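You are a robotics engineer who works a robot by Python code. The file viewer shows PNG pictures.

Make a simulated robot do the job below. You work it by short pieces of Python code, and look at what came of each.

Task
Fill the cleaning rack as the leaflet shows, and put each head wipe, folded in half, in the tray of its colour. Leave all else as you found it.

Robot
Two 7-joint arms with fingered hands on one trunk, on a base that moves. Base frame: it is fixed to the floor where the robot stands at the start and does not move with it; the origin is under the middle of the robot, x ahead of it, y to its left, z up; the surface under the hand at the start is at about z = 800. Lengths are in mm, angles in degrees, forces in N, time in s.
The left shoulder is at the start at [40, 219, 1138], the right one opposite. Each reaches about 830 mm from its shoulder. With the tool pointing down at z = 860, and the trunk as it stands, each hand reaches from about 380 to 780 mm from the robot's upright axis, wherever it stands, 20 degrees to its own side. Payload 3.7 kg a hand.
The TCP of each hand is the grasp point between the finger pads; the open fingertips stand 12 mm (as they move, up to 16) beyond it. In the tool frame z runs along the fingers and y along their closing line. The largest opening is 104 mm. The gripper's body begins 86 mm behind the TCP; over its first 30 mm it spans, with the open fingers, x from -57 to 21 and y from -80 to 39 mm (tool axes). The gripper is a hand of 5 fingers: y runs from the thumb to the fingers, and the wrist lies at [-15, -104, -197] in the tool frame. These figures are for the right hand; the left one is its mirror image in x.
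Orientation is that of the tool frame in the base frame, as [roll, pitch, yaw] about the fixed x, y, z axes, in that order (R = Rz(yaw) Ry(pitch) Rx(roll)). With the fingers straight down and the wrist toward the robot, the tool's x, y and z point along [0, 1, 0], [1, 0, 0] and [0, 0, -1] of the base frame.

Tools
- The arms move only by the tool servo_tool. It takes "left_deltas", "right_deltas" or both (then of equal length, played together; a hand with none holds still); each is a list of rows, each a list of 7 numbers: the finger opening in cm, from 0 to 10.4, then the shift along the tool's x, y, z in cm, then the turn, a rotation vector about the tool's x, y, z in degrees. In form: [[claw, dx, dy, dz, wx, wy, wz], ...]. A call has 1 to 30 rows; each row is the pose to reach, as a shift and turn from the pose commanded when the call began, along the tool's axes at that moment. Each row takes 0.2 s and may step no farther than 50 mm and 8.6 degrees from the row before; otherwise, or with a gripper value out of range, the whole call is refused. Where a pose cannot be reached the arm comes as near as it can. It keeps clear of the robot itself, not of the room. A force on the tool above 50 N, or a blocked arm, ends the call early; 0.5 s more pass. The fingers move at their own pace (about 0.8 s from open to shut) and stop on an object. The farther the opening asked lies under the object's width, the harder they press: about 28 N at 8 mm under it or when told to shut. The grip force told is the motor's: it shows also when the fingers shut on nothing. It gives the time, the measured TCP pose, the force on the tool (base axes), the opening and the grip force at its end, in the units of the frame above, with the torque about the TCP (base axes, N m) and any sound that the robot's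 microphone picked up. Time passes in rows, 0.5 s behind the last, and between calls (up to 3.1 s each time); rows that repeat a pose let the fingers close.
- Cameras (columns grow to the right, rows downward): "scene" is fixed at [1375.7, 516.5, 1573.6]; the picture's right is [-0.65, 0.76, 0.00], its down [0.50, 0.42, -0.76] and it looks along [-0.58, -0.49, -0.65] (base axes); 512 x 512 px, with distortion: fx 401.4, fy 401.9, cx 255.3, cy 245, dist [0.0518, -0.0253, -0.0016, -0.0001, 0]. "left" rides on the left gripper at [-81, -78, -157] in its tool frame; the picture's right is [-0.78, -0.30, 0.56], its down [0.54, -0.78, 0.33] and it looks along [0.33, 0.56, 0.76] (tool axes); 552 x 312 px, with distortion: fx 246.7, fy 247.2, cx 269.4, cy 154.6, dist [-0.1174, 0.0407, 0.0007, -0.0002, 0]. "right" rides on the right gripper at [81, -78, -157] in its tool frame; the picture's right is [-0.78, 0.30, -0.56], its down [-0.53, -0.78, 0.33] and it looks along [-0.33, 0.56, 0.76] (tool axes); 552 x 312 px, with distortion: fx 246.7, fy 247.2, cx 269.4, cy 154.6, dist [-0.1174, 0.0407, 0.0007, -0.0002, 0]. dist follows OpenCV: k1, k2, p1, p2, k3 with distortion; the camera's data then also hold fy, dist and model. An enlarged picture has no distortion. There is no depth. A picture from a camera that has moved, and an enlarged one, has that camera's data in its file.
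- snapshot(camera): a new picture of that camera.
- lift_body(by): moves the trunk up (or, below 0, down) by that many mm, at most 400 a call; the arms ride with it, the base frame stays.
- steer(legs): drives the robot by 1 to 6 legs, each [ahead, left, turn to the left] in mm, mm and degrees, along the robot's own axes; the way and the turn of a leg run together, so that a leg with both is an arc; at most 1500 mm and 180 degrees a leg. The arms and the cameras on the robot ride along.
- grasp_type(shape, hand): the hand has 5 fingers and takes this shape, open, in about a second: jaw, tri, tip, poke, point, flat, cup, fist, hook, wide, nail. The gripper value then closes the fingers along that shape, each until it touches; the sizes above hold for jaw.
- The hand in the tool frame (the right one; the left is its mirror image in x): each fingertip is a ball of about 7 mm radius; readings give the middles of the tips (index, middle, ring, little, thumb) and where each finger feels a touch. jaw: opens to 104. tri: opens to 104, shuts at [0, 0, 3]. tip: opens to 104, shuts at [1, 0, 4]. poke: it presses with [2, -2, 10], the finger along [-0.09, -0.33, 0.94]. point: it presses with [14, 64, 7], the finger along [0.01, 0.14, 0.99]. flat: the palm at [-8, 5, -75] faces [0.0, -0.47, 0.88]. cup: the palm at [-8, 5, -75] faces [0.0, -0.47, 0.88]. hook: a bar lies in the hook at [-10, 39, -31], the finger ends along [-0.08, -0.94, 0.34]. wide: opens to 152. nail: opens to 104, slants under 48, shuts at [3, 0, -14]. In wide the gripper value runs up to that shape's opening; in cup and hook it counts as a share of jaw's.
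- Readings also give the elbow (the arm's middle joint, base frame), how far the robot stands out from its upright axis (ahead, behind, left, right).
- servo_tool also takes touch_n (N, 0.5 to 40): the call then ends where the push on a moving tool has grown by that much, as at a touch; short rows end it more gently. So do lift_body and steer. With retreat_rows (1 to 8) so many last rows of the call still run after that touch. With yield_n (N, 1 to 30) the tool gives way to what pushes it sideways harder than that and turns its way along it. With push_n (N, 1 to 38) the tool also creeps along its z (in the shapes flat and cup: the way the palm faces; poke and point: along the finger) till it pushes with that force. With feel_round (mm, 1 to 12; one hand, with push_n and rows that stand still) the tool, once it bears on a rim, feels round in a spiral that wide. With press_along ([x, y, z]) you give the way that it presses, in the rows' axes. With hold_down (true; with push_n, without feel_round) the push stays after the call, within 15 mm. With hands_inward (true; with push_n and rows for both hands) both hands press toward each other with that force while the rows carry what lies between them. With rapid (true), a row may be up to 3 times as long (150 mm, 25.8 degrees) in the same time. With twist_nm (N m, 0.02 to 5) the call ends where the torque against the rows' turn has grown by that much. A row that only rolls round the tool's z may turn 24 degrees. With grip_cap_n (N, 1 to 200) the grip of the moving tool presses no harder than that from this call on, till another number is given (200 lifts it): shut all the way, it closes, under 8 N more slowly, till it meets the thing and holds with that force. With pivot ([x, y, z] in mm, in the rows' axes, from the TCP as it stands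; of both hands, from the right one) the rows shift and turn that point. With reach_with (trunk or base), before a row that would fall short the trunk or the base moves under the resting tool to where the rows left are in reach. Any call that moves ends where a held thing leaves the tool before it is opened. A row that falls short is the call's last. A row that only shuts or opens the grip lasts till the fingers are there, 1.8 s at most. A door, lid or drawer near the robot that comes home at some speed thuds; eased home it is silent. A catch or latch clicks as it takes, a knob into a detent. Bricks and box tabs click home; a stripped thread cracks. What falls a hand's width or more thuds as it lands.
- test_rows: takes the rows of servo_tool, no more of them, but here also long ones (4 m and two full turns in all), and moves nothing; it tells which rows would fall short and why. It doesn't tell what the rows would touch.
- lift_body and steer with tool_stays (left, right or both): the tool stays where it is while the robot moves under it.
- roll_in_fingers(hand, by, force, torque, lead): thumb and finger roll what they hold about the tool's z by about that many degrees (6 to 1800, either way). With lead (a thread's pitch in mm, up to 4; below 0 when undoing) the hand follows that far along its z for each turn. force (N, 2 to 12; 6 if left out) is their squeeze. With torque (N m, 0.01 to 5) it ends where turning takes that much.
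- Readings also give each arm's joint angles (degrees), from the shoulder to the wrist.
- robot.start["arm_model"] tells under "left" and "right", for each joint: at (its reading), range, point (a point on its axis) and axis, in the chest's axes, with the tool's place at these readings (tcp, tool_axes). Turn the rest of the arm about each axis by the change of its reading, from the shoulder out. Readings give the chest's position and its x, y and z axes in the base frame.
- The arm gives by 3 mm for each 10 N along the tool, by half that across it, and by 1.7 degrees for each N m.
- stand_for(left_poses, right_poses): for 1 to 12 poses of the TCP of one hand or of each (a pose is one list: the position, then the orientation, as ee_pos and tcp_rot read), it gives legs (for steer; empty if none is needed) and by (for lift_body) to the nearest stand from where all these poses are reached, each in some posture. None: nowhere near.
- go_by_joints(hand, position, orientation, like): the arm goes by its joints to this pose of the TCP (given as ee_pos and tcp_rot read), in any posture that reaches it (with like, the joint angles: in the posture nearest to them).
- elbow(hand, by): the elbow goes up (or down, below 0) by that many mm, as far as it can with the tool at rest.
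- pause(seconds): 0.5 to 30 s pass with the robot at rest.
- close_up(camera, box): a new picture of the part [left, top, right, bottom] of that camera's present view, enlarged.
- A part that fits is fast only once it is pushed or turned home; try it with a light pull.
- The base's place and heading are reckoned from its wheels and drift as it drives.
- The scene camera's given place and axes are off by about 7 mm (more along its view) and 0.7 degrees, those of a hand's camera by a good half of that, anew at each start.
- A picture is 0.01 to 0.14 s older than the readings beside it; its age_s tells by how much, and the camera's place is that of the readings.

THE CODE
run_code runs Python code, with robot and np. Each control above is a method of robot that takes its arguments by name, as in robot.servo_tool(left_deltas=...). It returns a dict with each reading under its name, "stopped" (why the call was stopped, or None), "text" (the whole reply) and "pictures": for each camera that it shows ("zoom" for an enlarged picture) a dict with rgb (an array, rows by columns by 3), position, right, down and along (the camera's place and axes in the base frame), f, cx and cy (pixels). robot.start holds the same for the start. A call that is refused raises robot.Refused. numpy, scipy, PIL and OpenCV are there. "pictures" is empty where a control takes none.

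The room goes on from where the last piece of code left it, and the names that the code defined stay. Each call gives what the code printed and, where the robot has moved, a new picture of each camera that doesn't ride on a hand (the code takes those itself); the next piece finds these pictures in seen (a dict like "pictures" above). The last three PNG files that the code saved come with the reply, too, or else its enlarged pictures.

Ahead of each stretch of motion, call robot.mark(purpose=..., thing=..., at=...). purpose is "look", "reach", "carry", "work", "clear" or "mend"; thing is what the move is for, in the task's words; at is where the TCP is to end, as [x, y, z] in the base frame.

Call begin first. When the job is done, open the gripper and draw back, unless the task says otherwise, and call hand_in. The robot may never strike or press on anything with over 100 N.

Request:
begin()

```text
The code runs in /workdir/runs/start0.
time_s: 0.0
left_ee_pos: [464.0, 187.0, 1024.1]
left_tcp_rot: [-179.9, 0.1, 89.9]
left_contact_force: [-0.7, 0.4, 0.0]
left_wrist_torque: [0.02, 0.02, 0.0]
left_width: 103.7
left_grip_force: 0.0
left_shape: jaw
left_fingertips: [[-5.8, 58.4, 3.0], [11.0, 59.1, 4.5], [28.4, 60.0, 0.5], [42.4, 57.2, -19.1], [-0.4, -59.3, 1.6]]
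left_joint angles: [78.1, 49.7, -57.5, 122.5, 60.8, -98.5, 61.6]
left_elbow: [254.2, 450.1, 1100.5]
right_ee_pos: [550.9, -209.7, 1021.5]
right_tcp_rot: [-179.9, 0.0, 89.9]
right_contact_force: [-1.1, -0.9, -1.4]
right_wrist_torque: [0.02, 0.02, -0.03]
right_width: 103.5
right_grip_force: 0.0
right_shape: jaw
right_fingertips: [[6.7, 58.2, 3.5], [-10.8, 58.8, 3.9], [-28.0, 58.8, 0.6], [-42.2, 56.9, -19.2], [-0.3, -59.4, 2.3]]
right_joint angles: [102.8, 49.5, -91.6, 102.6, -110.4, 74.2, -123.8]
right_elbow: [254.6, -446.5, 1186.6]
trunk travel left (down, up): [-375.0, 96.0]
robot x, y, heading: [3.9, 3.3, -0.2]
stands out: [627.0, 359.0, 524.0, 514.0]
chest position: [2.5, 0.5, 1137.7]
chest axes: [[1.0, 0.0, -0.0022], [0.0, 1.0, 0.0], [0.0022, 0.0, 1.0]]
at 0 s; pictures: scene
```

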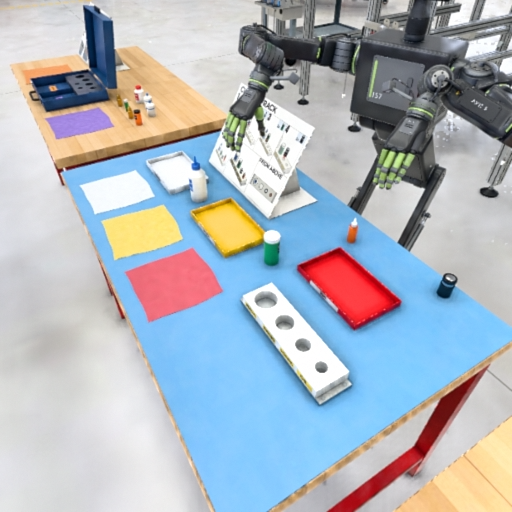

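```python
import numpy as np, cv2, json
from PIL import Image
print(robot.start.keys())
print({k:v for k,v in robot.start.items() if k not in('pictures',)})
def save(p,name):
    Image.fromarray(np.asarray(p['rgb']).astype(np.uint8)).save(name)
r=robot.close_up(camera='scene',box=[200,80,330,225])
print(r['text'])
save(r['pictures']['zoom'],'z1.png')
print(r['pictures']['zoom']['rgb'].shape)
r=robot.snapshot(camera='left'); save(r['pictures']['left'],'l.png')
r=robot.snapshot(camera='right'); save(r['pictures']['right'],'r.png')
```

```text
dict_keys(['stopped', 'text', 'time_s', 'left_ee_pos', 'left_tcp_rot', 'left_contact_force', 'left_wrist_torque', 'left_width', 'left_grip_force', 'left_shape', 'left_fingertips', 'left_joint angles', 'left_elbow', 'right_ee_pos', 'right_tcp_rot', 'right_contact_force', 'right_wrist_torque', 'right_width', 'right_grip_force', 'right_shape', 'right_fingertips', 'right_joint angles', 'right_elbow', 'trunk travel left (down, up)', 'robot x, y, heading', 'stands out', 'chest position', 'chest axes', 'pictures', 'arm_model'])
{'stopped': None, 'text': 'time_s: 0.0\nleft_ee_pos: [464.0, 187.0, 1024.1]\nleft_tcp_rot: [-179.9, 0.1, 89.9]\nleft_contact_force: [-0.7, 0.4, 0.0]\nleft_wrist_torque: [0.02, 0.02, 0.0]\nleft_width: 103.7\nleft_grip_force: 0.0\nleft_shape: jaw\nleft_fingertips: [[-5.8, 58.4, 3.0], [11.0, 59.1, 4.5], [28.4, 60.0, 0.5], [42.4, 57.2, -19.1], [-0.4, -59.3, 1.6]]\nleft_joint angles: [78.1, 49.7, -57.5, 122.5, 60.8, -98.5, 61.6]\nleft_elbow: [254.2, 450.1, 1100.5]\nright_ee_pos: [550.9, -209.7, 1021.5]\nright_tcp_rot: [-179.9, 0.0, 89.9]\nright_contact_force: [-1.1, -0.9, -1.4]\nright_wrist_torque: [0.02, 0.02, -0.03]\nright_width: 103.5\nright_grip_force: 0.0\nright_shape: jaw\nright_fingertips: [[6.7, 58.2, 3.5], [-10.8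, 58.8, 3.9], [-28.0, 58.8, 0.6], [-42.2, 56.9, -19.2], [-0.3, -59.4, 2.3]]\nright_joint angles: [102.8, 49.5, -91.6, 102.6, -110.4, 74.2, -123.8]\nright_elbow: [254.6, -446.5, 1186.6]\ntrunk travel left (down, up): [-375.0, 96.0]\nrobot x, y, heading: [3.9, 3.3, -0.2]\nstands out: [627.0, 359.0, 524.0, 514.0]\nchest position: [2.5, 0.5, 1137.7]\nchest axes: [[1.0, 0.0, -0.0022], [0.0, 1.0, 0.0], [0.0022, 0.0, 1.0]]', 'time_s': 0.0, 'left_ee_pos': [464.0, 187.0, 1024.1], 'left_tcp_rot': [-179.9, 0.1, 89.9], 'left_contact_force': [-0.7, 0.4, 0.0], 'left_wrist_torque': [0.02, 0.02, 0.0], 'left_width': 103.7, 'left_grip_force': 0.0, 'left_shape': 'jaw', 'left_fingertips': [[-5.8, 58.4, 3.0], [11.0, 59.1, 4.5], [28.4, 60.0, 0.5], [42.4, 57.2, -19.1], [-0.4, -59.3, 1.6]], 'left_joint angles': [78.1, 49.7, -57.5, 122.5, 60.8, -98.5, 61.6], 'left_elbow': [254.2, 450.1, 1100.5], 'right_ee_pos': [550.9, -209.7, 1021.5], 'right_tcp_rot': [-179.9, 0.0, 89.9], 'right_contact_force': [-1.1, -0.9, -1.4], 'right_wrist_torque': [0.02, 0.02, -0.03], 'right_width': 103.5, 'right_grip_force': 0.0, 'right_shape': 'jaw', 'right_fingertips': [[6.7, 58.2, 3.5], [-10.8, 58.8, 3.9], [-28.0, 58.8, 0.6], [-42.2, 56.9, -19.2], [-0.3, -59.4, 2.3]], 'right_joint angles': [102.8, 49.5, -91.6, 102.6, -110.4, 74.2, -123.8], 'right_elbow': [254.6, -446.5, 1186.6], 'trunk travel left (down, up)': [-375.0, 96.0], 'robot x, y, heading': [3.9, 3.3, -0.2], 'stands out': [627.0, 359.0, 524.0, 514.0], 'chest position': [2.5, 0.5, 1137.7], 'chest axes': [[1.0, 0.0, -0.0022], [0.0, 1.0, 0.0], [0.0022, 0.0, 1.0]], 'arm_model': {'left': {'at': [78.07, 49.72, -57.53, 122.49, 60.81, -98.52, 61.65], 'range': [[-66.0, 170.0], [-23.0, 147.0], [-147.0, 147.0], [2.0, 144.0], [-164.0, 164.0], [-115.0, 115.0], [-172.0, 172.0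]], 'point': [[37.5, 150.7, 0.7], [37.5, 219.2, 0.7], [97.8, 291.8, -11.9], [253.1, 450.3, -33.4], [298.3, 375.8, 6.4], [354.9, 202.6, 86.6], [388.1, 202.5, 42.8]], 'axis': [[0.0, -1.0, 0.0], [0.2046, 0.0, 0.9789], [-0.6329, -0.7629, 0.1323], [0.2282, -0.3471, -0.9096], [-0.2842, 0.8699, -0.4032], [-0.7016, -0.4753, -0.5309], [-0.6042, 0.0017, 0.7969]], 'slides': [False, False, False, False, False, False, False], 'tcp': [459.9, 187.2, -110.3], 'tool_axes': [[0.0006, 1.0, -0.0016], [1.0, -0.0006, 0.0029], [0.0029, -0.0016, -1.0]]}, 'right': {'at': [102.75, 49.49, -91.62, 102.65, -110.38, 74.23, -123.75], 'range': [[-66.0, 170.0], [-23.0, 147.0], [-147.0, 147.0], [2.0, 144.0], [-164.0, 164.0], [-115.0, 115.0], [-172.0, 172.0]], 'point': [[37.5, -150.6, 0.7], [37.5, -219.1, 0.7], [97.8, -291.4, 14.5], [253.4, -447.2, 49.5], [324.3, -384.3, 62.9], [441.8, -225.0, 84.1], [475.1, -225.0, 40.3]], 'axis': [[0.0, -1.0, 0.0], [0.2229, 0.0, -0.9749], [0.6333, -0.7602, 0.1448], [-0.2019, 0.0184, 0.9792], [0.5903, 0.8001, 0.1067], [-0.6623, 0.5557, -0.5025], [0.6044, 0.0, -0.7967]], 'slides': [False, False, False, False, False, False, False], 'tcp': [546.9, -210.0, -112.8], 'tool_axes': [[0.0001, 1.0, 0.0], [1.0, -0.0001, 0.0033], [0.0033, 0.0, -1.0]]}}}
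3.57 times; it has an f, cx and cy of its own
(512, 512, 3)
at 0 s; pictures: z1.png, l.png, r.png
```

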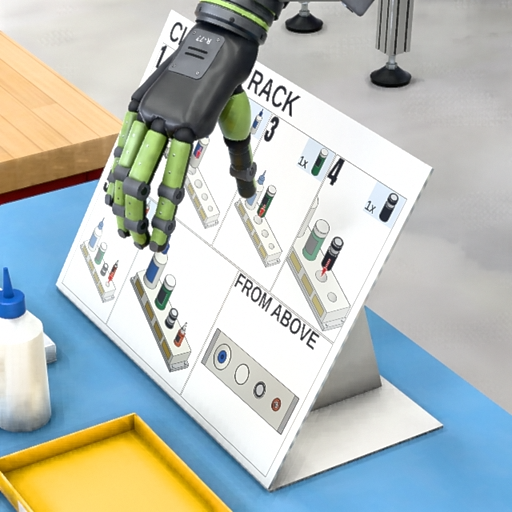

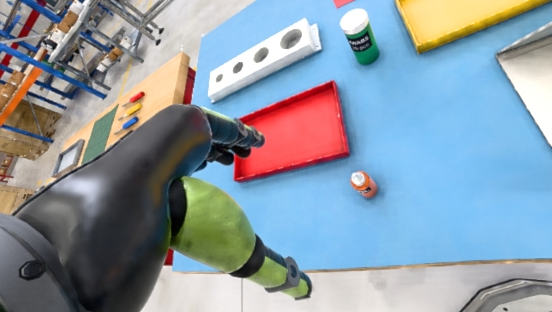

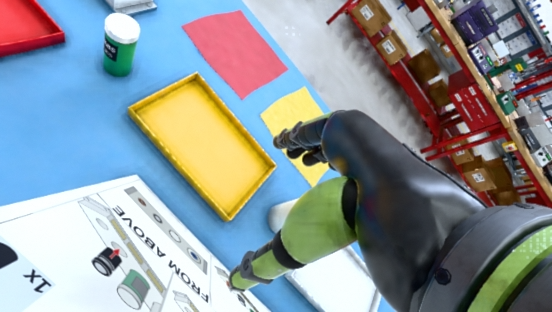

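```python
def zoom(cam,box,name,scale=None):
    r=robot.close_up(camera=cam,box=box)
    p=r['pictures']['zoom']
    im=Image.fromarray(np.asarray(p['rgb']).astype(np.uint8))
    if scale: im=im.resize((int(im.width*scale),int(im.height*scale)),Image.LANCZOS)
    im.save(name)
    return p
Z={}
Z['a']=zoom('scene',[205,130,290,215],'a.png',2)
Z['b']=zoom('scene',[235,90,320,175],'b.png',2)
Z['c']=zoom('scene',[230,270,370,410],'c.png',2)
print({k:v for k,v in Z['a'].items() if k!='rgb'})
print({k:v for k,v in robot.start['pictures']['scene'].items() if k!='rgb'})
```

```text
{'position': array([1375.7,  516.5, 1573.6]), 'right': array([-0.65  ,  0.7599,  0.    ]), 'down': array([ 0.4961,  0.4244, -0.7574]), 'along': array([-0.5756, -0.4924, -0.6529]), 'f': 2419.7, 'cx': 302.9, 'cy': 690.3, 'age_s': 0.037}
{'position': array([1375.7,  516.5, 1573.6]), 'right': array([-0.65  ,  0.7599,  0.    ]), 'down': array([ 0.4961,  0.4244, -0.7574]), 'along': array([-0.5756, -0.4924, -0.6529]), 'f': 401.4, 'cx': 255.3, 'cy': 245.0, 'fy': 401.9, 'dist': array([ 0.0518, -0.0253, -0.0016, -0.0001,  0.    ]), 'model': 'radial', 'age_s': 0.037}
at 0 s; pictures: a.png, b.png, c.png
```

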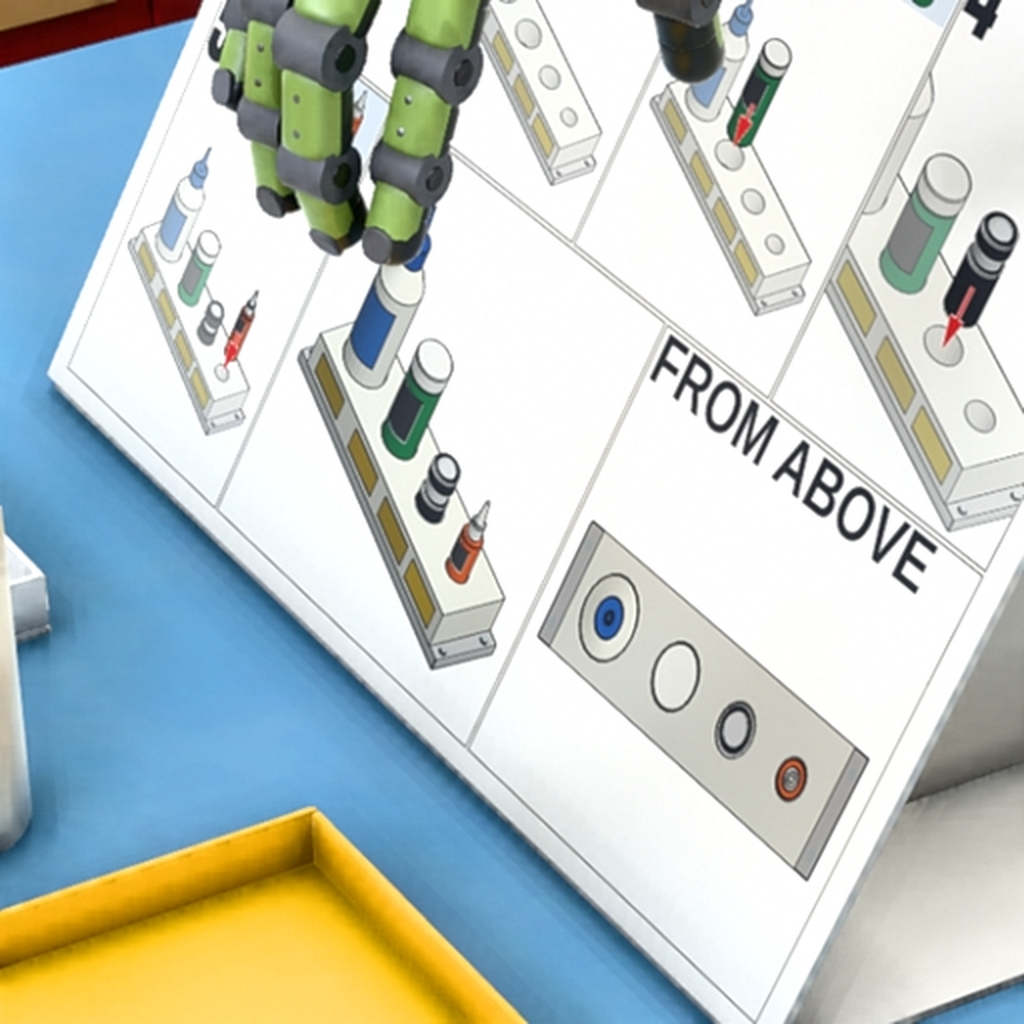

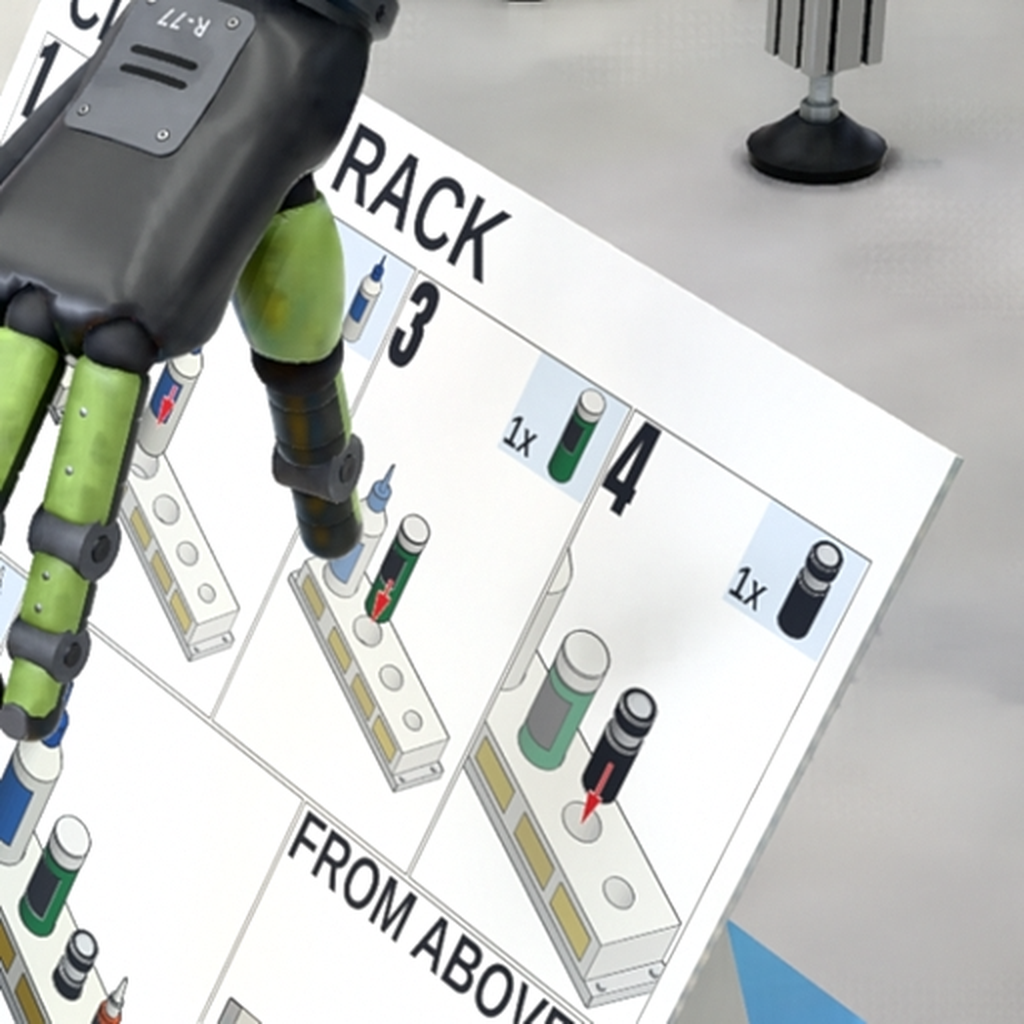

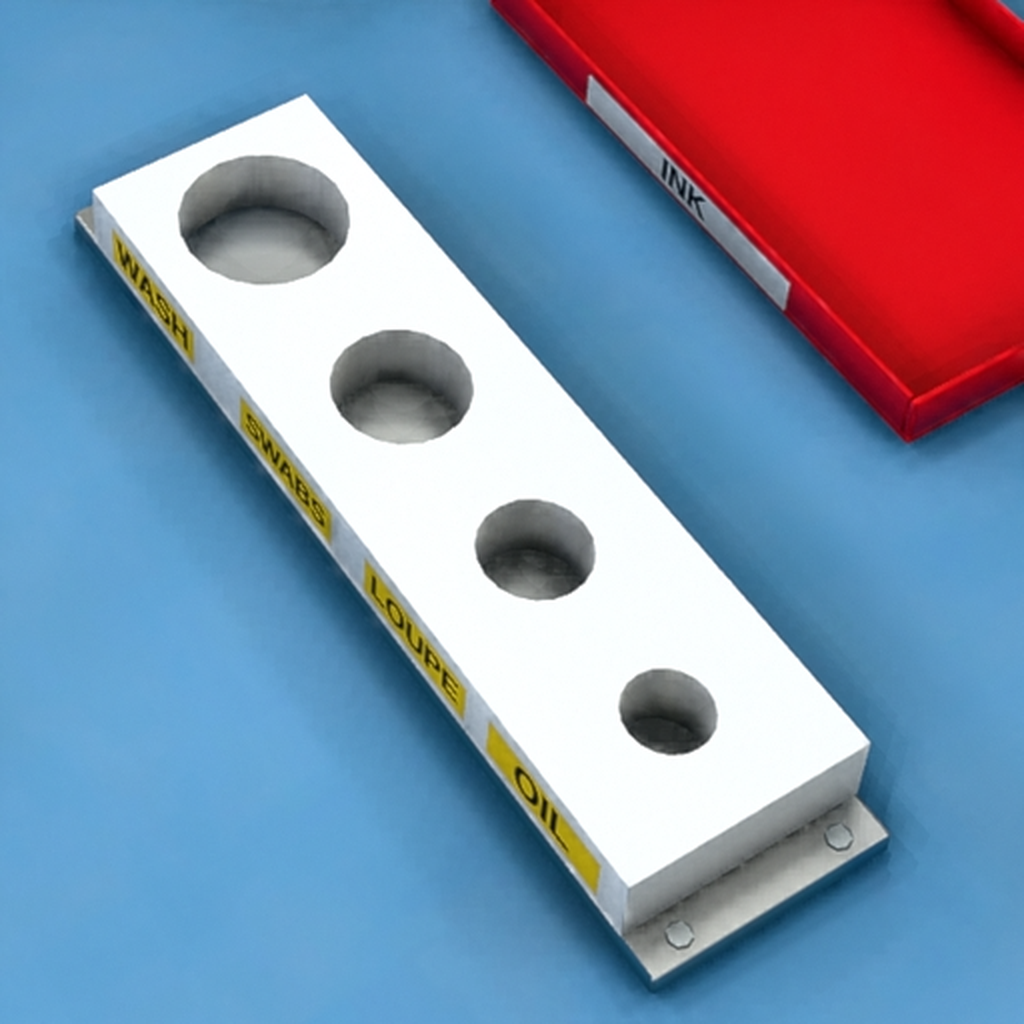

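```python
Z['d']=zoom('scene',[135,140,225,230],'a.png',2)
Z['e']=zoom('scene',[70,160,240,330],'b.png',2)
Z['f']=zoom('scene',[325,195,475,345],'c.png',2)
```

```text
at 0 s; pictures: a.png, b.png, c.png
```

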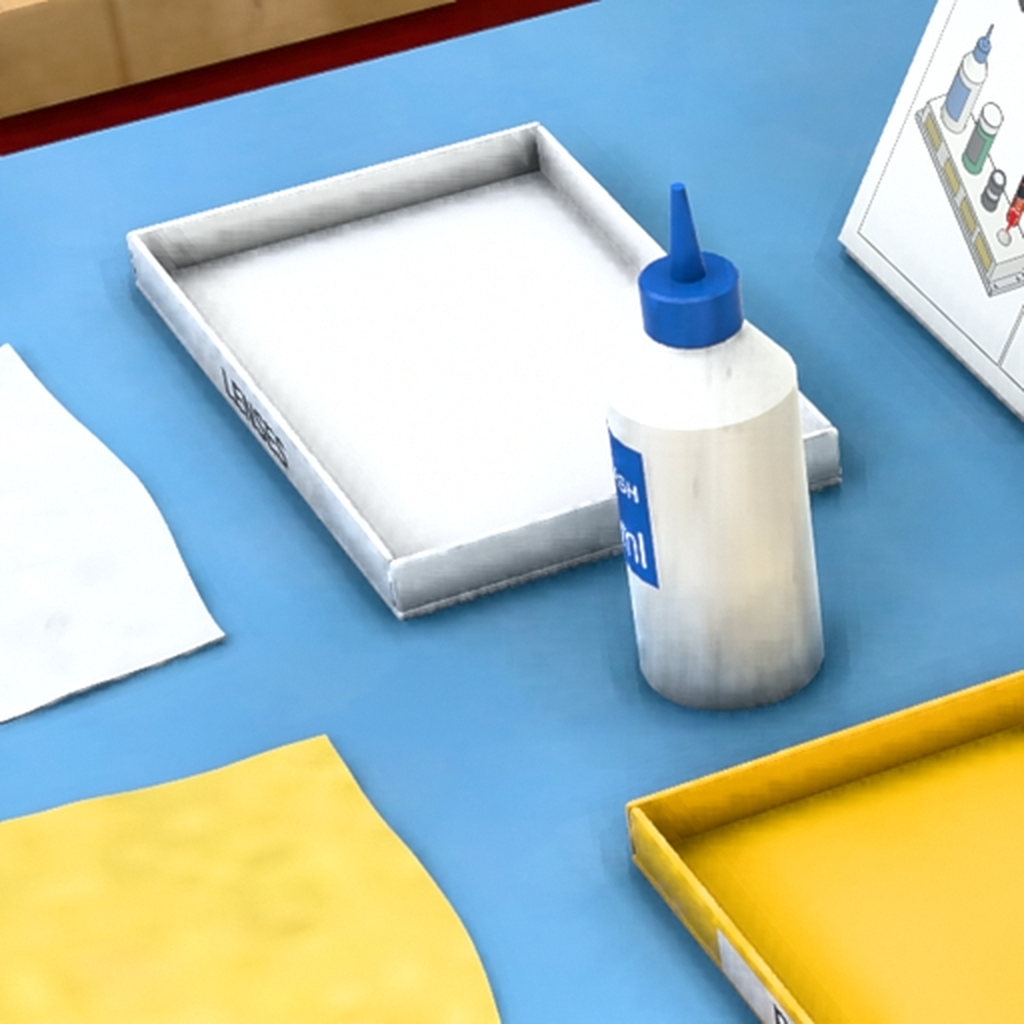

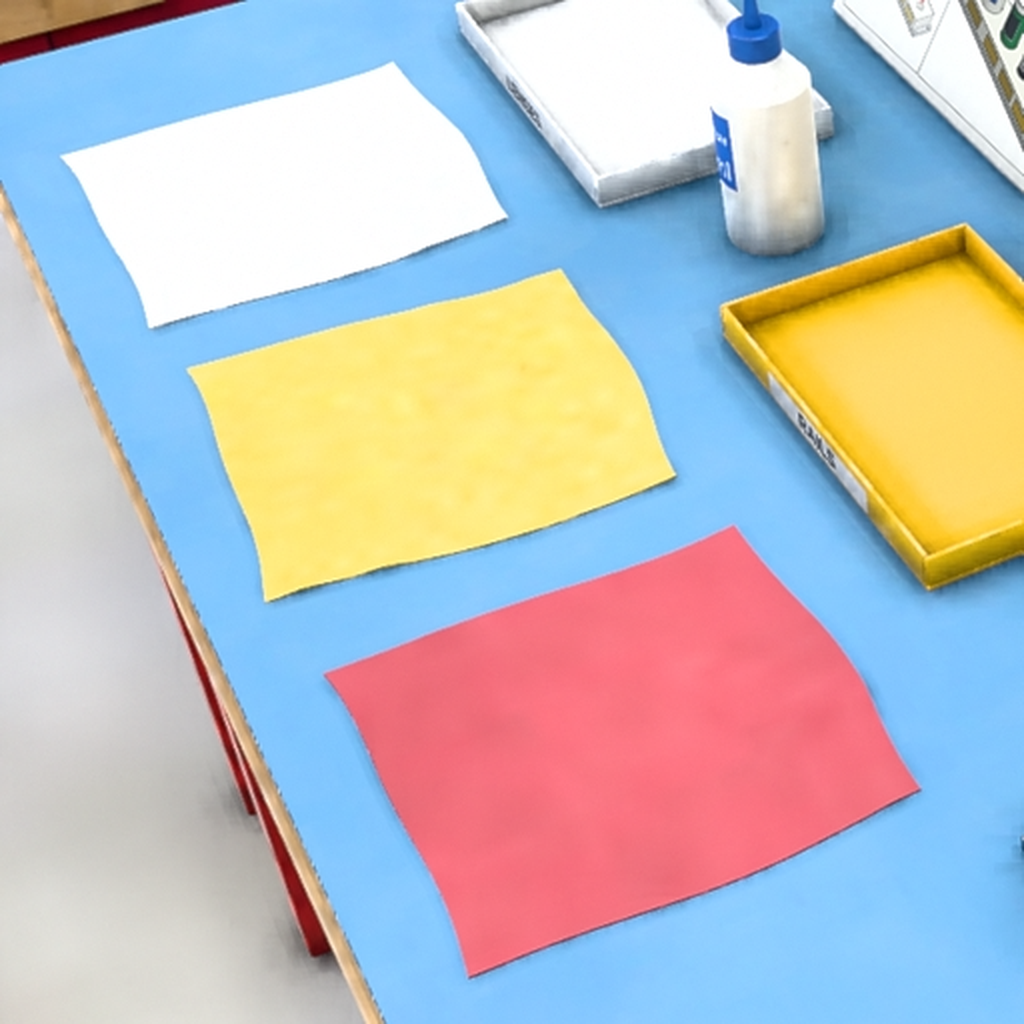

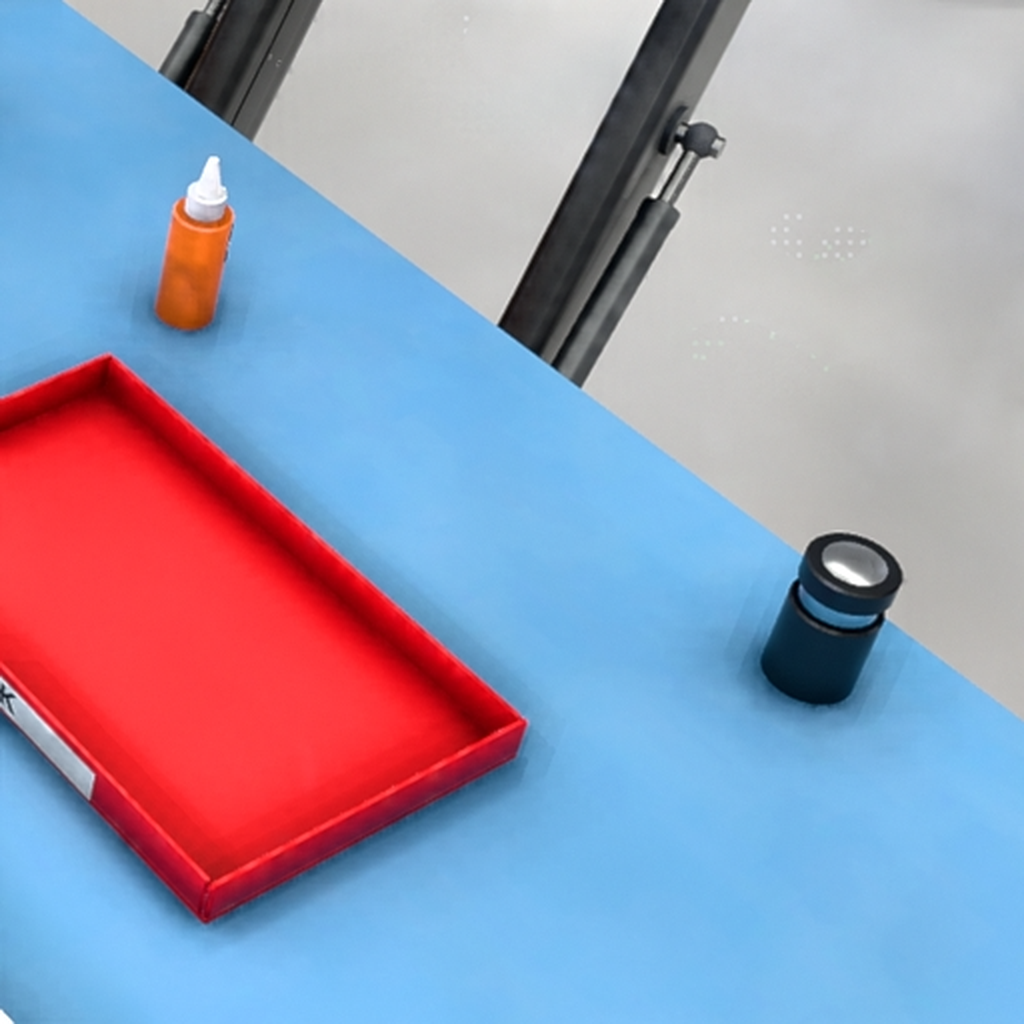

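```python
Z['g']=zoom('scene',[185,180,295,290],'a.png',2)
Z['h']=zoom('scene',[10,0,180,170],'b.png',2)
Z['i']=zoom('scene',[405,245,490,330],'c.png',2)
```

```text
at 0 s; pictures: a.png, b.png, c.png
```

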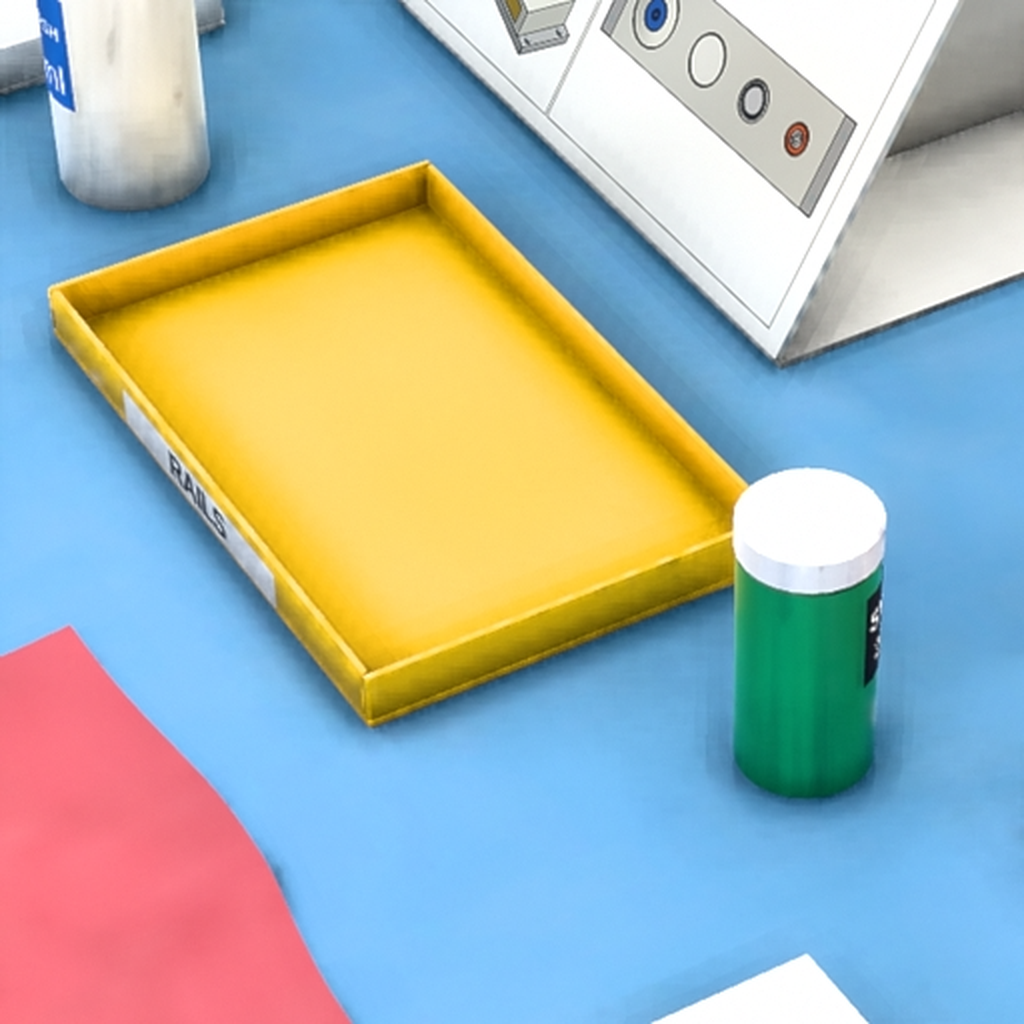

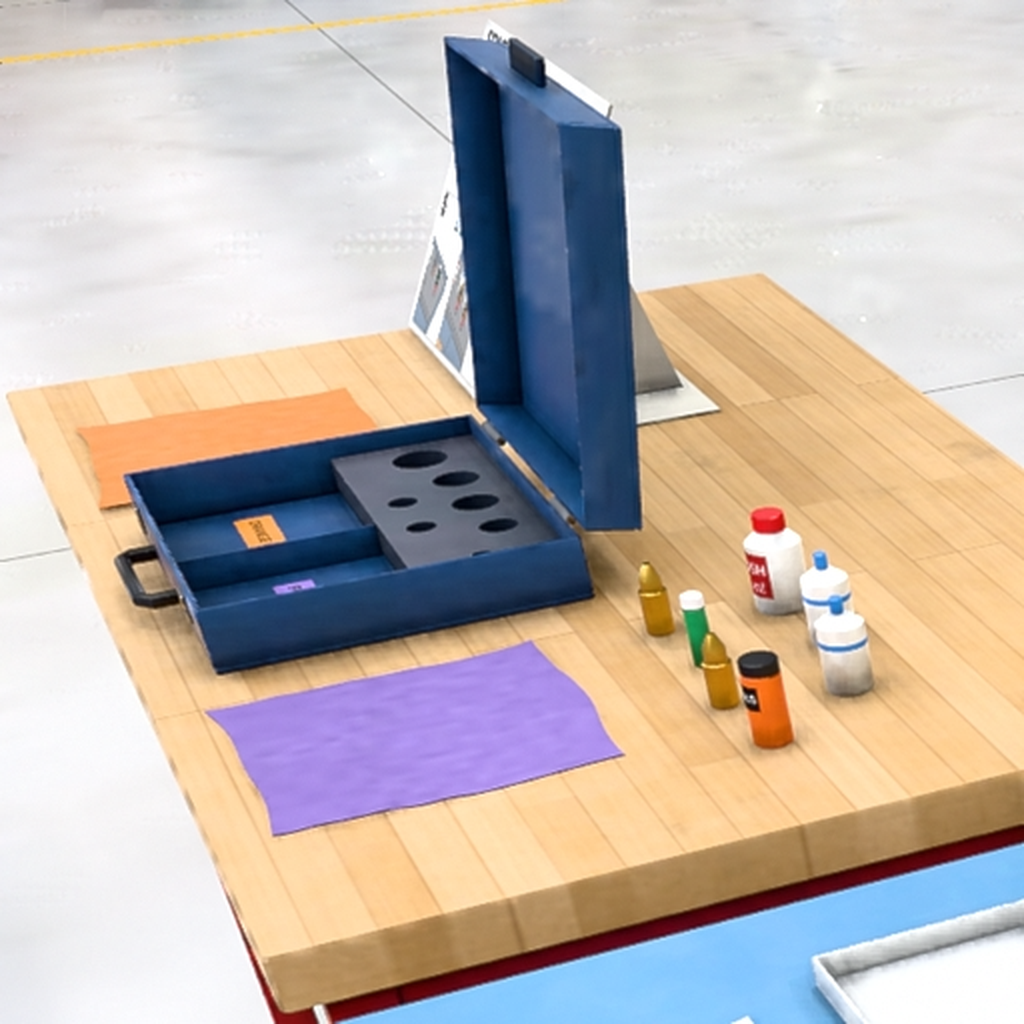

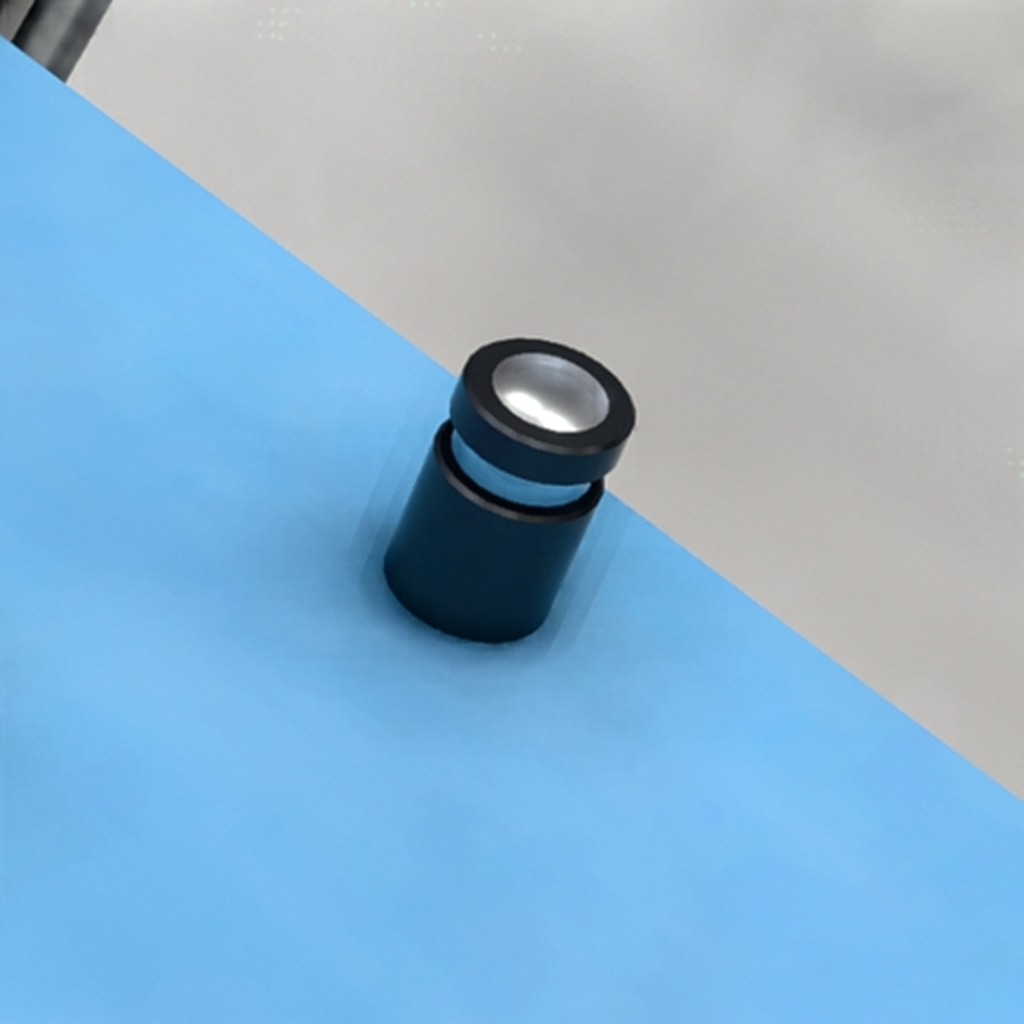

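```python
from scipy.spatial.transform import Rotation as Rot
np.set_printoptions(precision=1,suppress=True,linewidth=150)
def ray(p,u,v,s=1):
    # u,v in saved picture (scale s)
    u=(u+0.5)/s-0.5; v=(v+0.5)/s-0.5
    if 'dist' in p and p['dist'] is not None:
        K=np.array([[p['f'],0,p['cx']],[0,p.get('fy',p['f']),p['cy']],[0,0,1]])
        xy=cv2.undistortPointsIter(np.array([[[u,v]]],float),K,np.array(p['dist'],float),None,None,(3,50,1e-9))[0,0]
    else:
        xy=np.array([(u-p['cx'])/p['f'],(v-p['cy'])/p['f']])
    d=xy[0]*np.array(p['right'])+xy[1]*np.array(p['down'])+np.array(p['along'])
    return np.array(p['position'],float),d/np.linalg.norm(d)
def onz(p,u,v,z=800,s=1):
    o,d=ray(p,u,v,s); return o+d*(z-o[2])/d[2]
def proj(p,X,s=1):
    X=np.atleast_2d(np.array(X,float))-np.array(p['position'])
    c=np.stack([X@np.array(p['right']),X@np.array(p['down']),X@np.array(p['along'])],1)
    x=c[:,0]/c[:,2]; y=c[:,1]/c[:,2]
    if 'dist' in p and p['dist'] is not None:
        k1,k2,p1,p2,k3=p['dist']; r2=x*x+y*y; f=1+k1*r2+k2*r2**2+k3*r2**3
        x,y=x*f+2*p1*x*y+p2*(r2+2*x*x), y*f+p1*(r2+2*y*y)+2*p2*x*y
    uv=np.stack([x*p['f']+p['cx'],y*p.get('fy',p['f'])+p['cy']],1)
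    return (uv+0.5)*s-0.5
def tri(rays):
    A=np.zeros((3,3));b=np.zeros(3)
    for o,d in rays:
        M=np.eye(3)-np.outer(d,d);A+=M;b+=M@o
    X=np.linalg.solve(A,b)
    return X,[round(float(np.linalg.norm(np.cross(X-o,d))),1) for o,d in rays]
S0=robot.start['pictures']['scene']
print('table')
for uv in [(62,171),(214,511),(511,343),(511,326),(222,131),(305,185),(300,487)]: print(uv,onz(S0,*uv))
print('white');
for uv in [(62,156),(393,62),(508,217),(150,327)]: print(onz(Z['e'],*uv,s=2))
print('yellow')
for uv in [(188,369),(561,269),(676,476),(266,601)]: print(onz(Z['e'],*uv,s=2))
print('red')
for uv in [(325,675),(735,526),(920,790),(471,976)]: print(onz(Z['e'],*uv,s=2))
print('white tray')
print(onz(Z['d'],402,618,s=2),onz(Z['d'],841,483,s=2),onz(Z['d'],135,280,s=2))
for uv in [(128,234),(538,122),(836,428),(393,564)]: print(onz(Z['d'],*uv,z=820,s=2))
print('yellow tray')
print(onz(Z['g'],370,726,s=2))
for uv in [(50,289),(428,160),(366,677)]: print(onz(Z['g'],*uv,z=820,s=2))
print('red tray')
print(onz(Z['f'],206,922,s=2),onz(Z['f'],517,757,s=2))
for uv in [(108,354),(527,720),(208,884)]: print(onz(Z['f'],*uv,z=820,s=2))
print('rack')
print(onz(Z['c'],655,990,s=2),onz(Z['c'],886,848,s=2))
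for z in (835,840,845):
  print(z,[onz(Z['c'],*uv,z=z,s=2) for uv in [(93,190),(306,94),(869,742),(628,888)]])
  print(z,[onz(Z['c'],*uv,z=z,s=2) for uv in [(264,219),(401,386),(535,549),(668,711)]])
print('wash',onz(Z['d'],731,655,s=2),'swab',onz(Z['g'],804,755,s=2),'oil',onz(Z['f'],185,310,s=2),'loupe',onz(Z['i'],470,580,s=2))
print('leaflet',onz(Z['g'],780,366,s=2),onz(Z['d'],843,250,s=2),onz(S0,317,201))
```

```text
table
(62, 171) [ 840.7 -880.5  800. ]
(214, 511) [1250.1  319.2  800. ]
(511, 343) [575.8 595.7 800. ]
(511, 326) [524.5 582.  800. ]
(222, 131) [ 210.1 -671.9  800. ]
(305, 185) [ 330.5 -144.8  800. ]
(300, 487) [1128.8  406.7  800. ]
white
[ 852.  -745.3  800. ]
[ 659.1 -685.9  800. ]
[ 722.2 -495.1  800. ]
[ 913.7 -557.5  800. ]
yellow
[ 921.6 -509.9  800. ]
[ 735.8 -432.3  800. ]
[ 814.1 -249.7  800. ]
[1000.1 -326.8  800. ]
red
[1011.7 -264.6  800. ]
[ 820.8 -199.5  800. ]
[887.3 -10.8 800. ]
[1076.3  -77.3  800. ]
white tray
[ 681.3 -462.2  800. ] [ 541.4 -415.9  800. ] [ 606.  -687.4  800. ]
[ 608.3 -682.6  820. ]
[ 467.3 -638.   820. ]
[ 541.4 -415.9  820. ]
[ 682.  -461.3  820. ]
yellow tray
[793.1 -96.1 800. ]
[ 719.9 -316.5  820. ]
[ 578.7 -271.9  820. ]
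[793.2 -96.3 820. ]
red tray
[775.5 310.5 800. ] [635.9 359.2 800. ]
[560.8 136.4 820. ]
[636.4 358.3 820. ]
[776.5 308.2 820. ]
rack
[984.7 352.  800. ] [906.  378.4 800. ]
835 [array([889.1,  59.4, 835. ]), array([808.1,  85.8, 835. ]), array([901.8, 364.3, 835. ]), array([982.9, 337.7, 835. ])]
835 [array([861.8, 111.1, 835. ]), array([887.5, 187.8, 835. ]), array([910. , 255.2, 835. ]), array([930.3, 315.8, 835. ])]
840 [array([892.4,  62.5, 840. ]), array([811.9,  88.7, 840. ]), array([905. , 365.4, 840. ]), array([985.5, 339. , 840. ])]
840 [array([865.3, 113.8, 840. ]), array([890.8, 190.1, 840. ]), array([913.1, 257. , 840. ]), array([933.3, 317.2, 840. ])]
845 [array([895.7,  65.6, 845. ]), array([815.8,  91.6, 845. ]), array([908.2, 366.4, 845. ]), array([988.2, 340.2, 845. ])]
845 [array([868.8, 116.6, 845. ]), array([894.1, 192.3, 845. ]), array([916.3, 258.8, 845. ]), array([936.3, 318.5, 845. ])]
wash [ 630.3 -372.1  800. ] swab [717.1  12.7 800. ] oil [492.1 136.3 800. ] loupe [523.5 424.1 800. ]
leaflet [ 570.6 -115.6  800. ] [ 437.1 -521.1  800. ] [386.  -56.3 800. ]
at 0 s; pictures: none, as the robot has not moved
```

```python
def ortho(p,xr,yr,z=800,res=1.0,img=None,s=1):
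    # picture: up = +x, left = +y
    xs=np.arange(xr[1],xr[0],-res); ys=np.arange(yr[1],yr[0],-res)
    YY,XX=np.meshgrid(ys,xs)
    P=np.stack([XX.ravel(),YY.ravel(),np.full(XX.size,z)],1)
    uv=proj(p,P,s).astype(np.float32)
    dep=(P-np.array(p['position']))@np.array(p['along'])
    uv[dep<=1]=-10
    im=cv2.remap(np.asarray(p['rgb'] if img is None else img).astype(np.uint8),uv[:,0].reshape(XX.shape),uv[:,1].reshape(XX.shape),cv2.INTER_CUBIC)
    return im
def grid(im,xr,yr,res,step=100):
    im=im.copy()
    for x in np.arange(np.ceil(xr[0]/step)*step,xr[1],step):
        r=int(round((xr[1]-x)/res)); cv2.line(im,(0,r),(im.shape[1],r),(0,0,0),1); cv2.putText(im,str(int(x)),(2,r-2),0,0.45,(0,0,0),1)
    for y in np.arange(np.ceil(yr[0]/step)*step,yr[1],step):
        c=int(round((yr[1]-y)/res)); cv2.line(im,(c,0),(c,im.shape[0]),(0,0,0),1); cv2.putText(im,str(int(y)),(c+2,12),0,0.45,(0,0,0),1)
    return im
xr=(-100,1500);yr=(-1200,900)
Image.fromarray(grid(ortho(S0,xr,yr,res=1.6),xr,yr,1.6)).save('a.png')
xr=(-1200,2500);yr=(-2600,1200)
Image.fromarray(grid(ortho(S0,xr,yr,z=0,res=3.5),xr,yr,3.5,500)).save('b.png')
Image.fromarray(np.asarray(S0['rgb']).astype(np.uint8)).resize((1024,1024),Image.LANCZOS).save('c.png')
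```

```text
at 0 s; pictures: a.png, b.png, c.png
```

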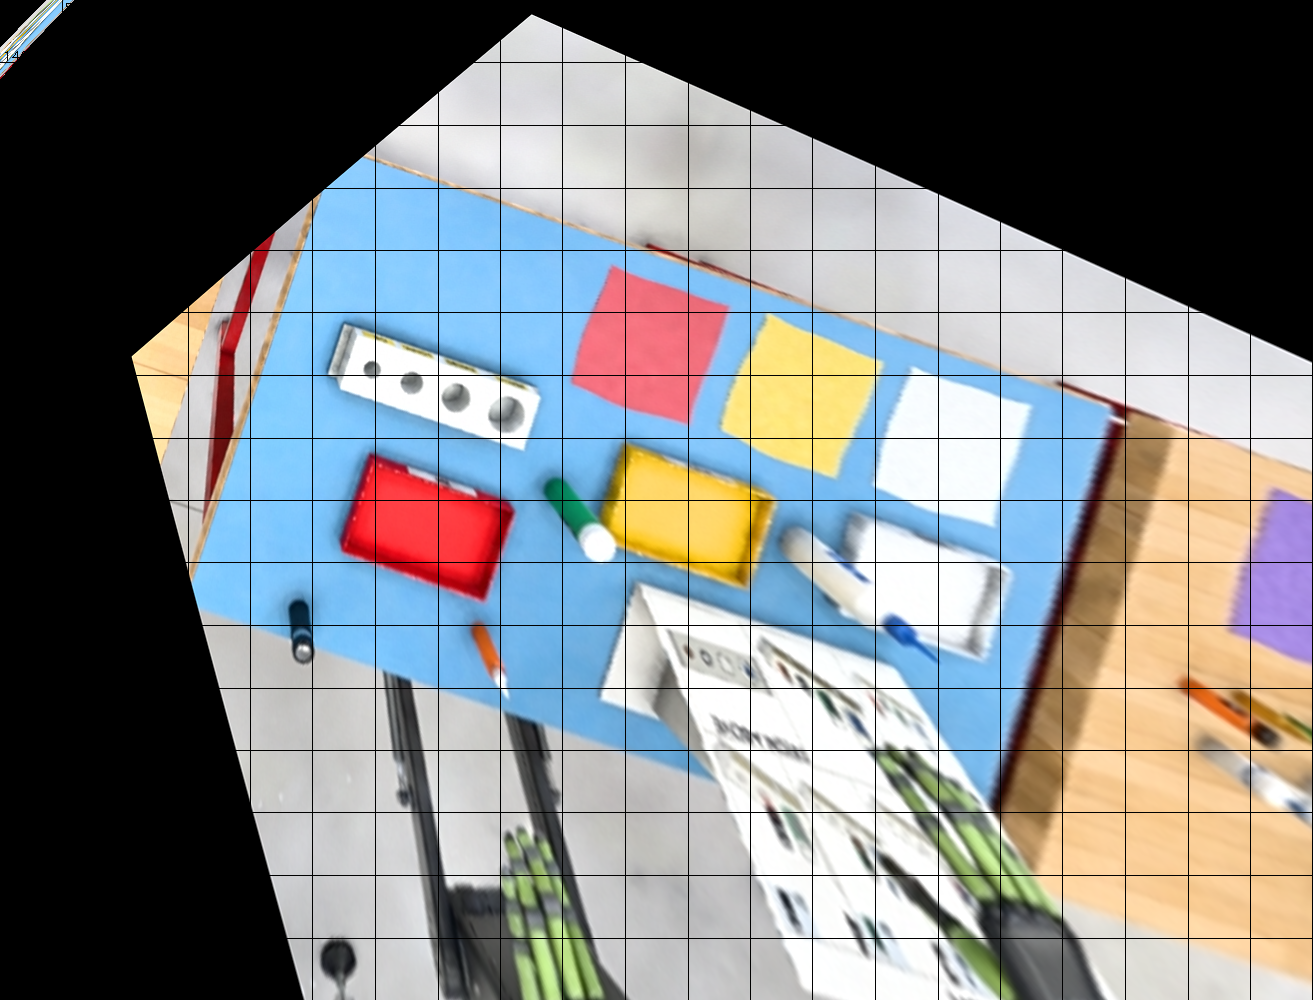

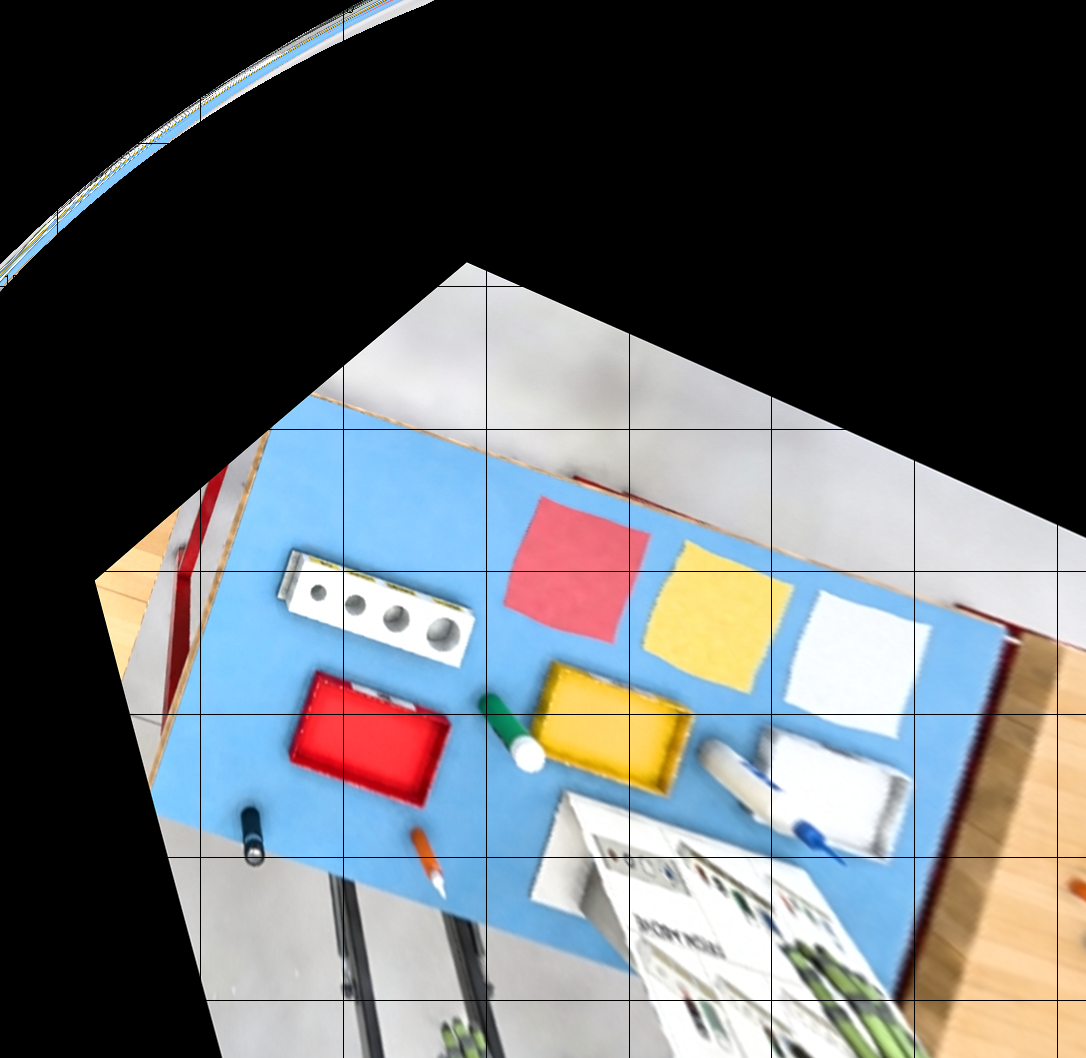

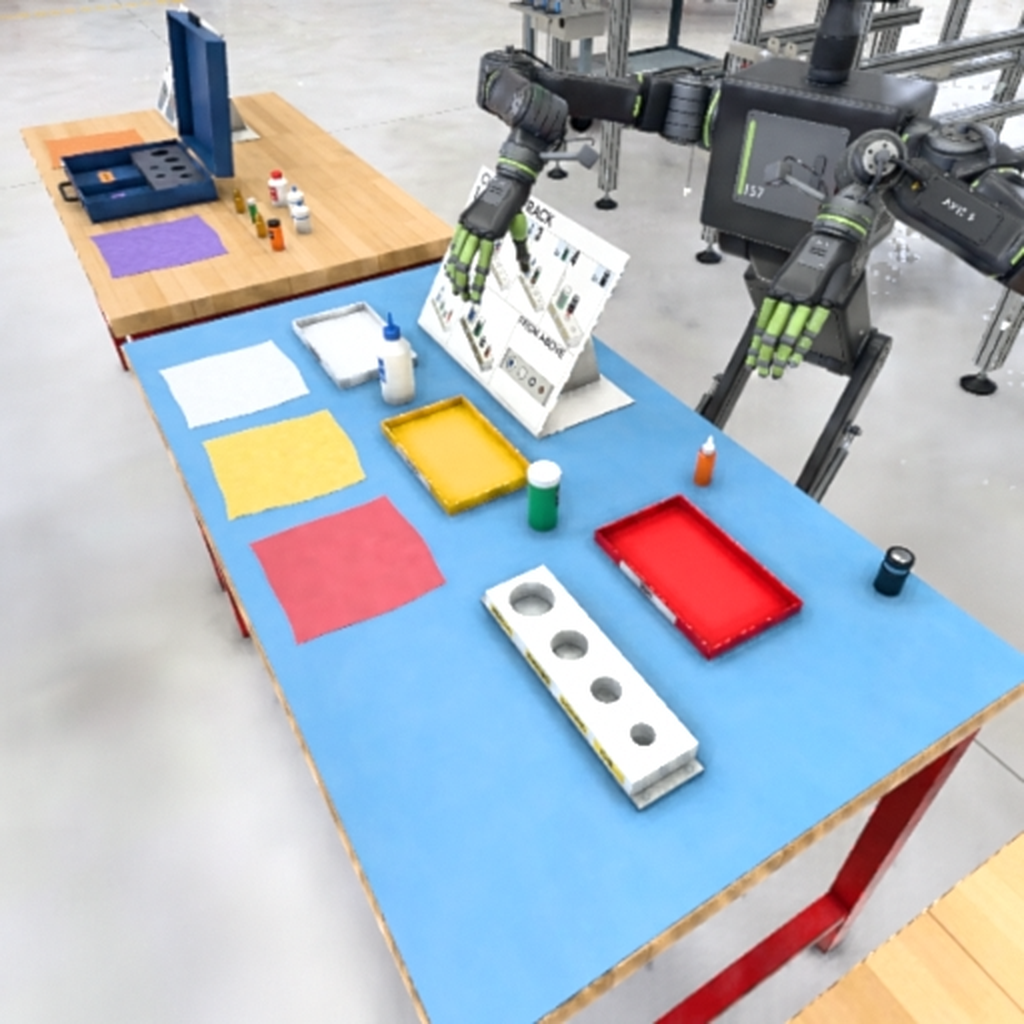

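```python
L0=robot.snapshot(camera='left')['pictures']['left']; R0=robot.snapshot(camera='right')['pictures']['right']
Z['l1']=zoom('left',[0,0,276,200],'a.png',2)
Z['r1']=zoom('right',[290,0,552,230],'b.png',2)
Z['r2']=zoom('right',[0,150,290,312],'c.png',2)
TH=np.radians(-18.3); U=np.array([np.cos(TH),np.sin(TH),0]); V=np.array([-np.sin(TH),np.cos(TH),0]); ZZ=np.array([0,0,1.])
def uv(X): return np.array([X@U,X@V,X[2]])
def xy(u,v,z): return u*U+v*V+z*ZZ
for nm,P in dict(wash=(630,-372,900),hole1=(862,111,930),hole4=(930,316,870),white_far=(883,-651,805),white_near=(690,-590,805),red_far=(1044,-171,805)).items():
    print(nm,uv(np.array(P,float)), robot.stand_for(right_poses=[list(P)+[180,0,72]])['text'])
```

```text
wash [ 714.9 -155.4  900. ] legs: [[75.0, 0.0, 0.0]]
by: 0.0
hole1 [783.6 376.  930. ] legs: [[300.0, 150.0, 0.0]]
by: 0.0
hole4 [783.7 592.  870. ] legs: [[375.0, 300.0, 0.0]]
by: 0.0
white_far [1042.8 -340.8  805. ] legs: [[150.0, -225.0, 0.0], [0.0, 0.0, 30.0]]
by: 0.0
white_near [ 840.4 -343.5  805. ] legs: [[150.0, -150.0, 0.0]]
by: 0.0
red_far [1044.9  165.5  805. ] legs: [[375.0, 150.0, 0.0], [0.0, 0.0, 15.0]]
by: 0.0
at 0 s; pictures: scene, a.png, b.png, c.png
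```

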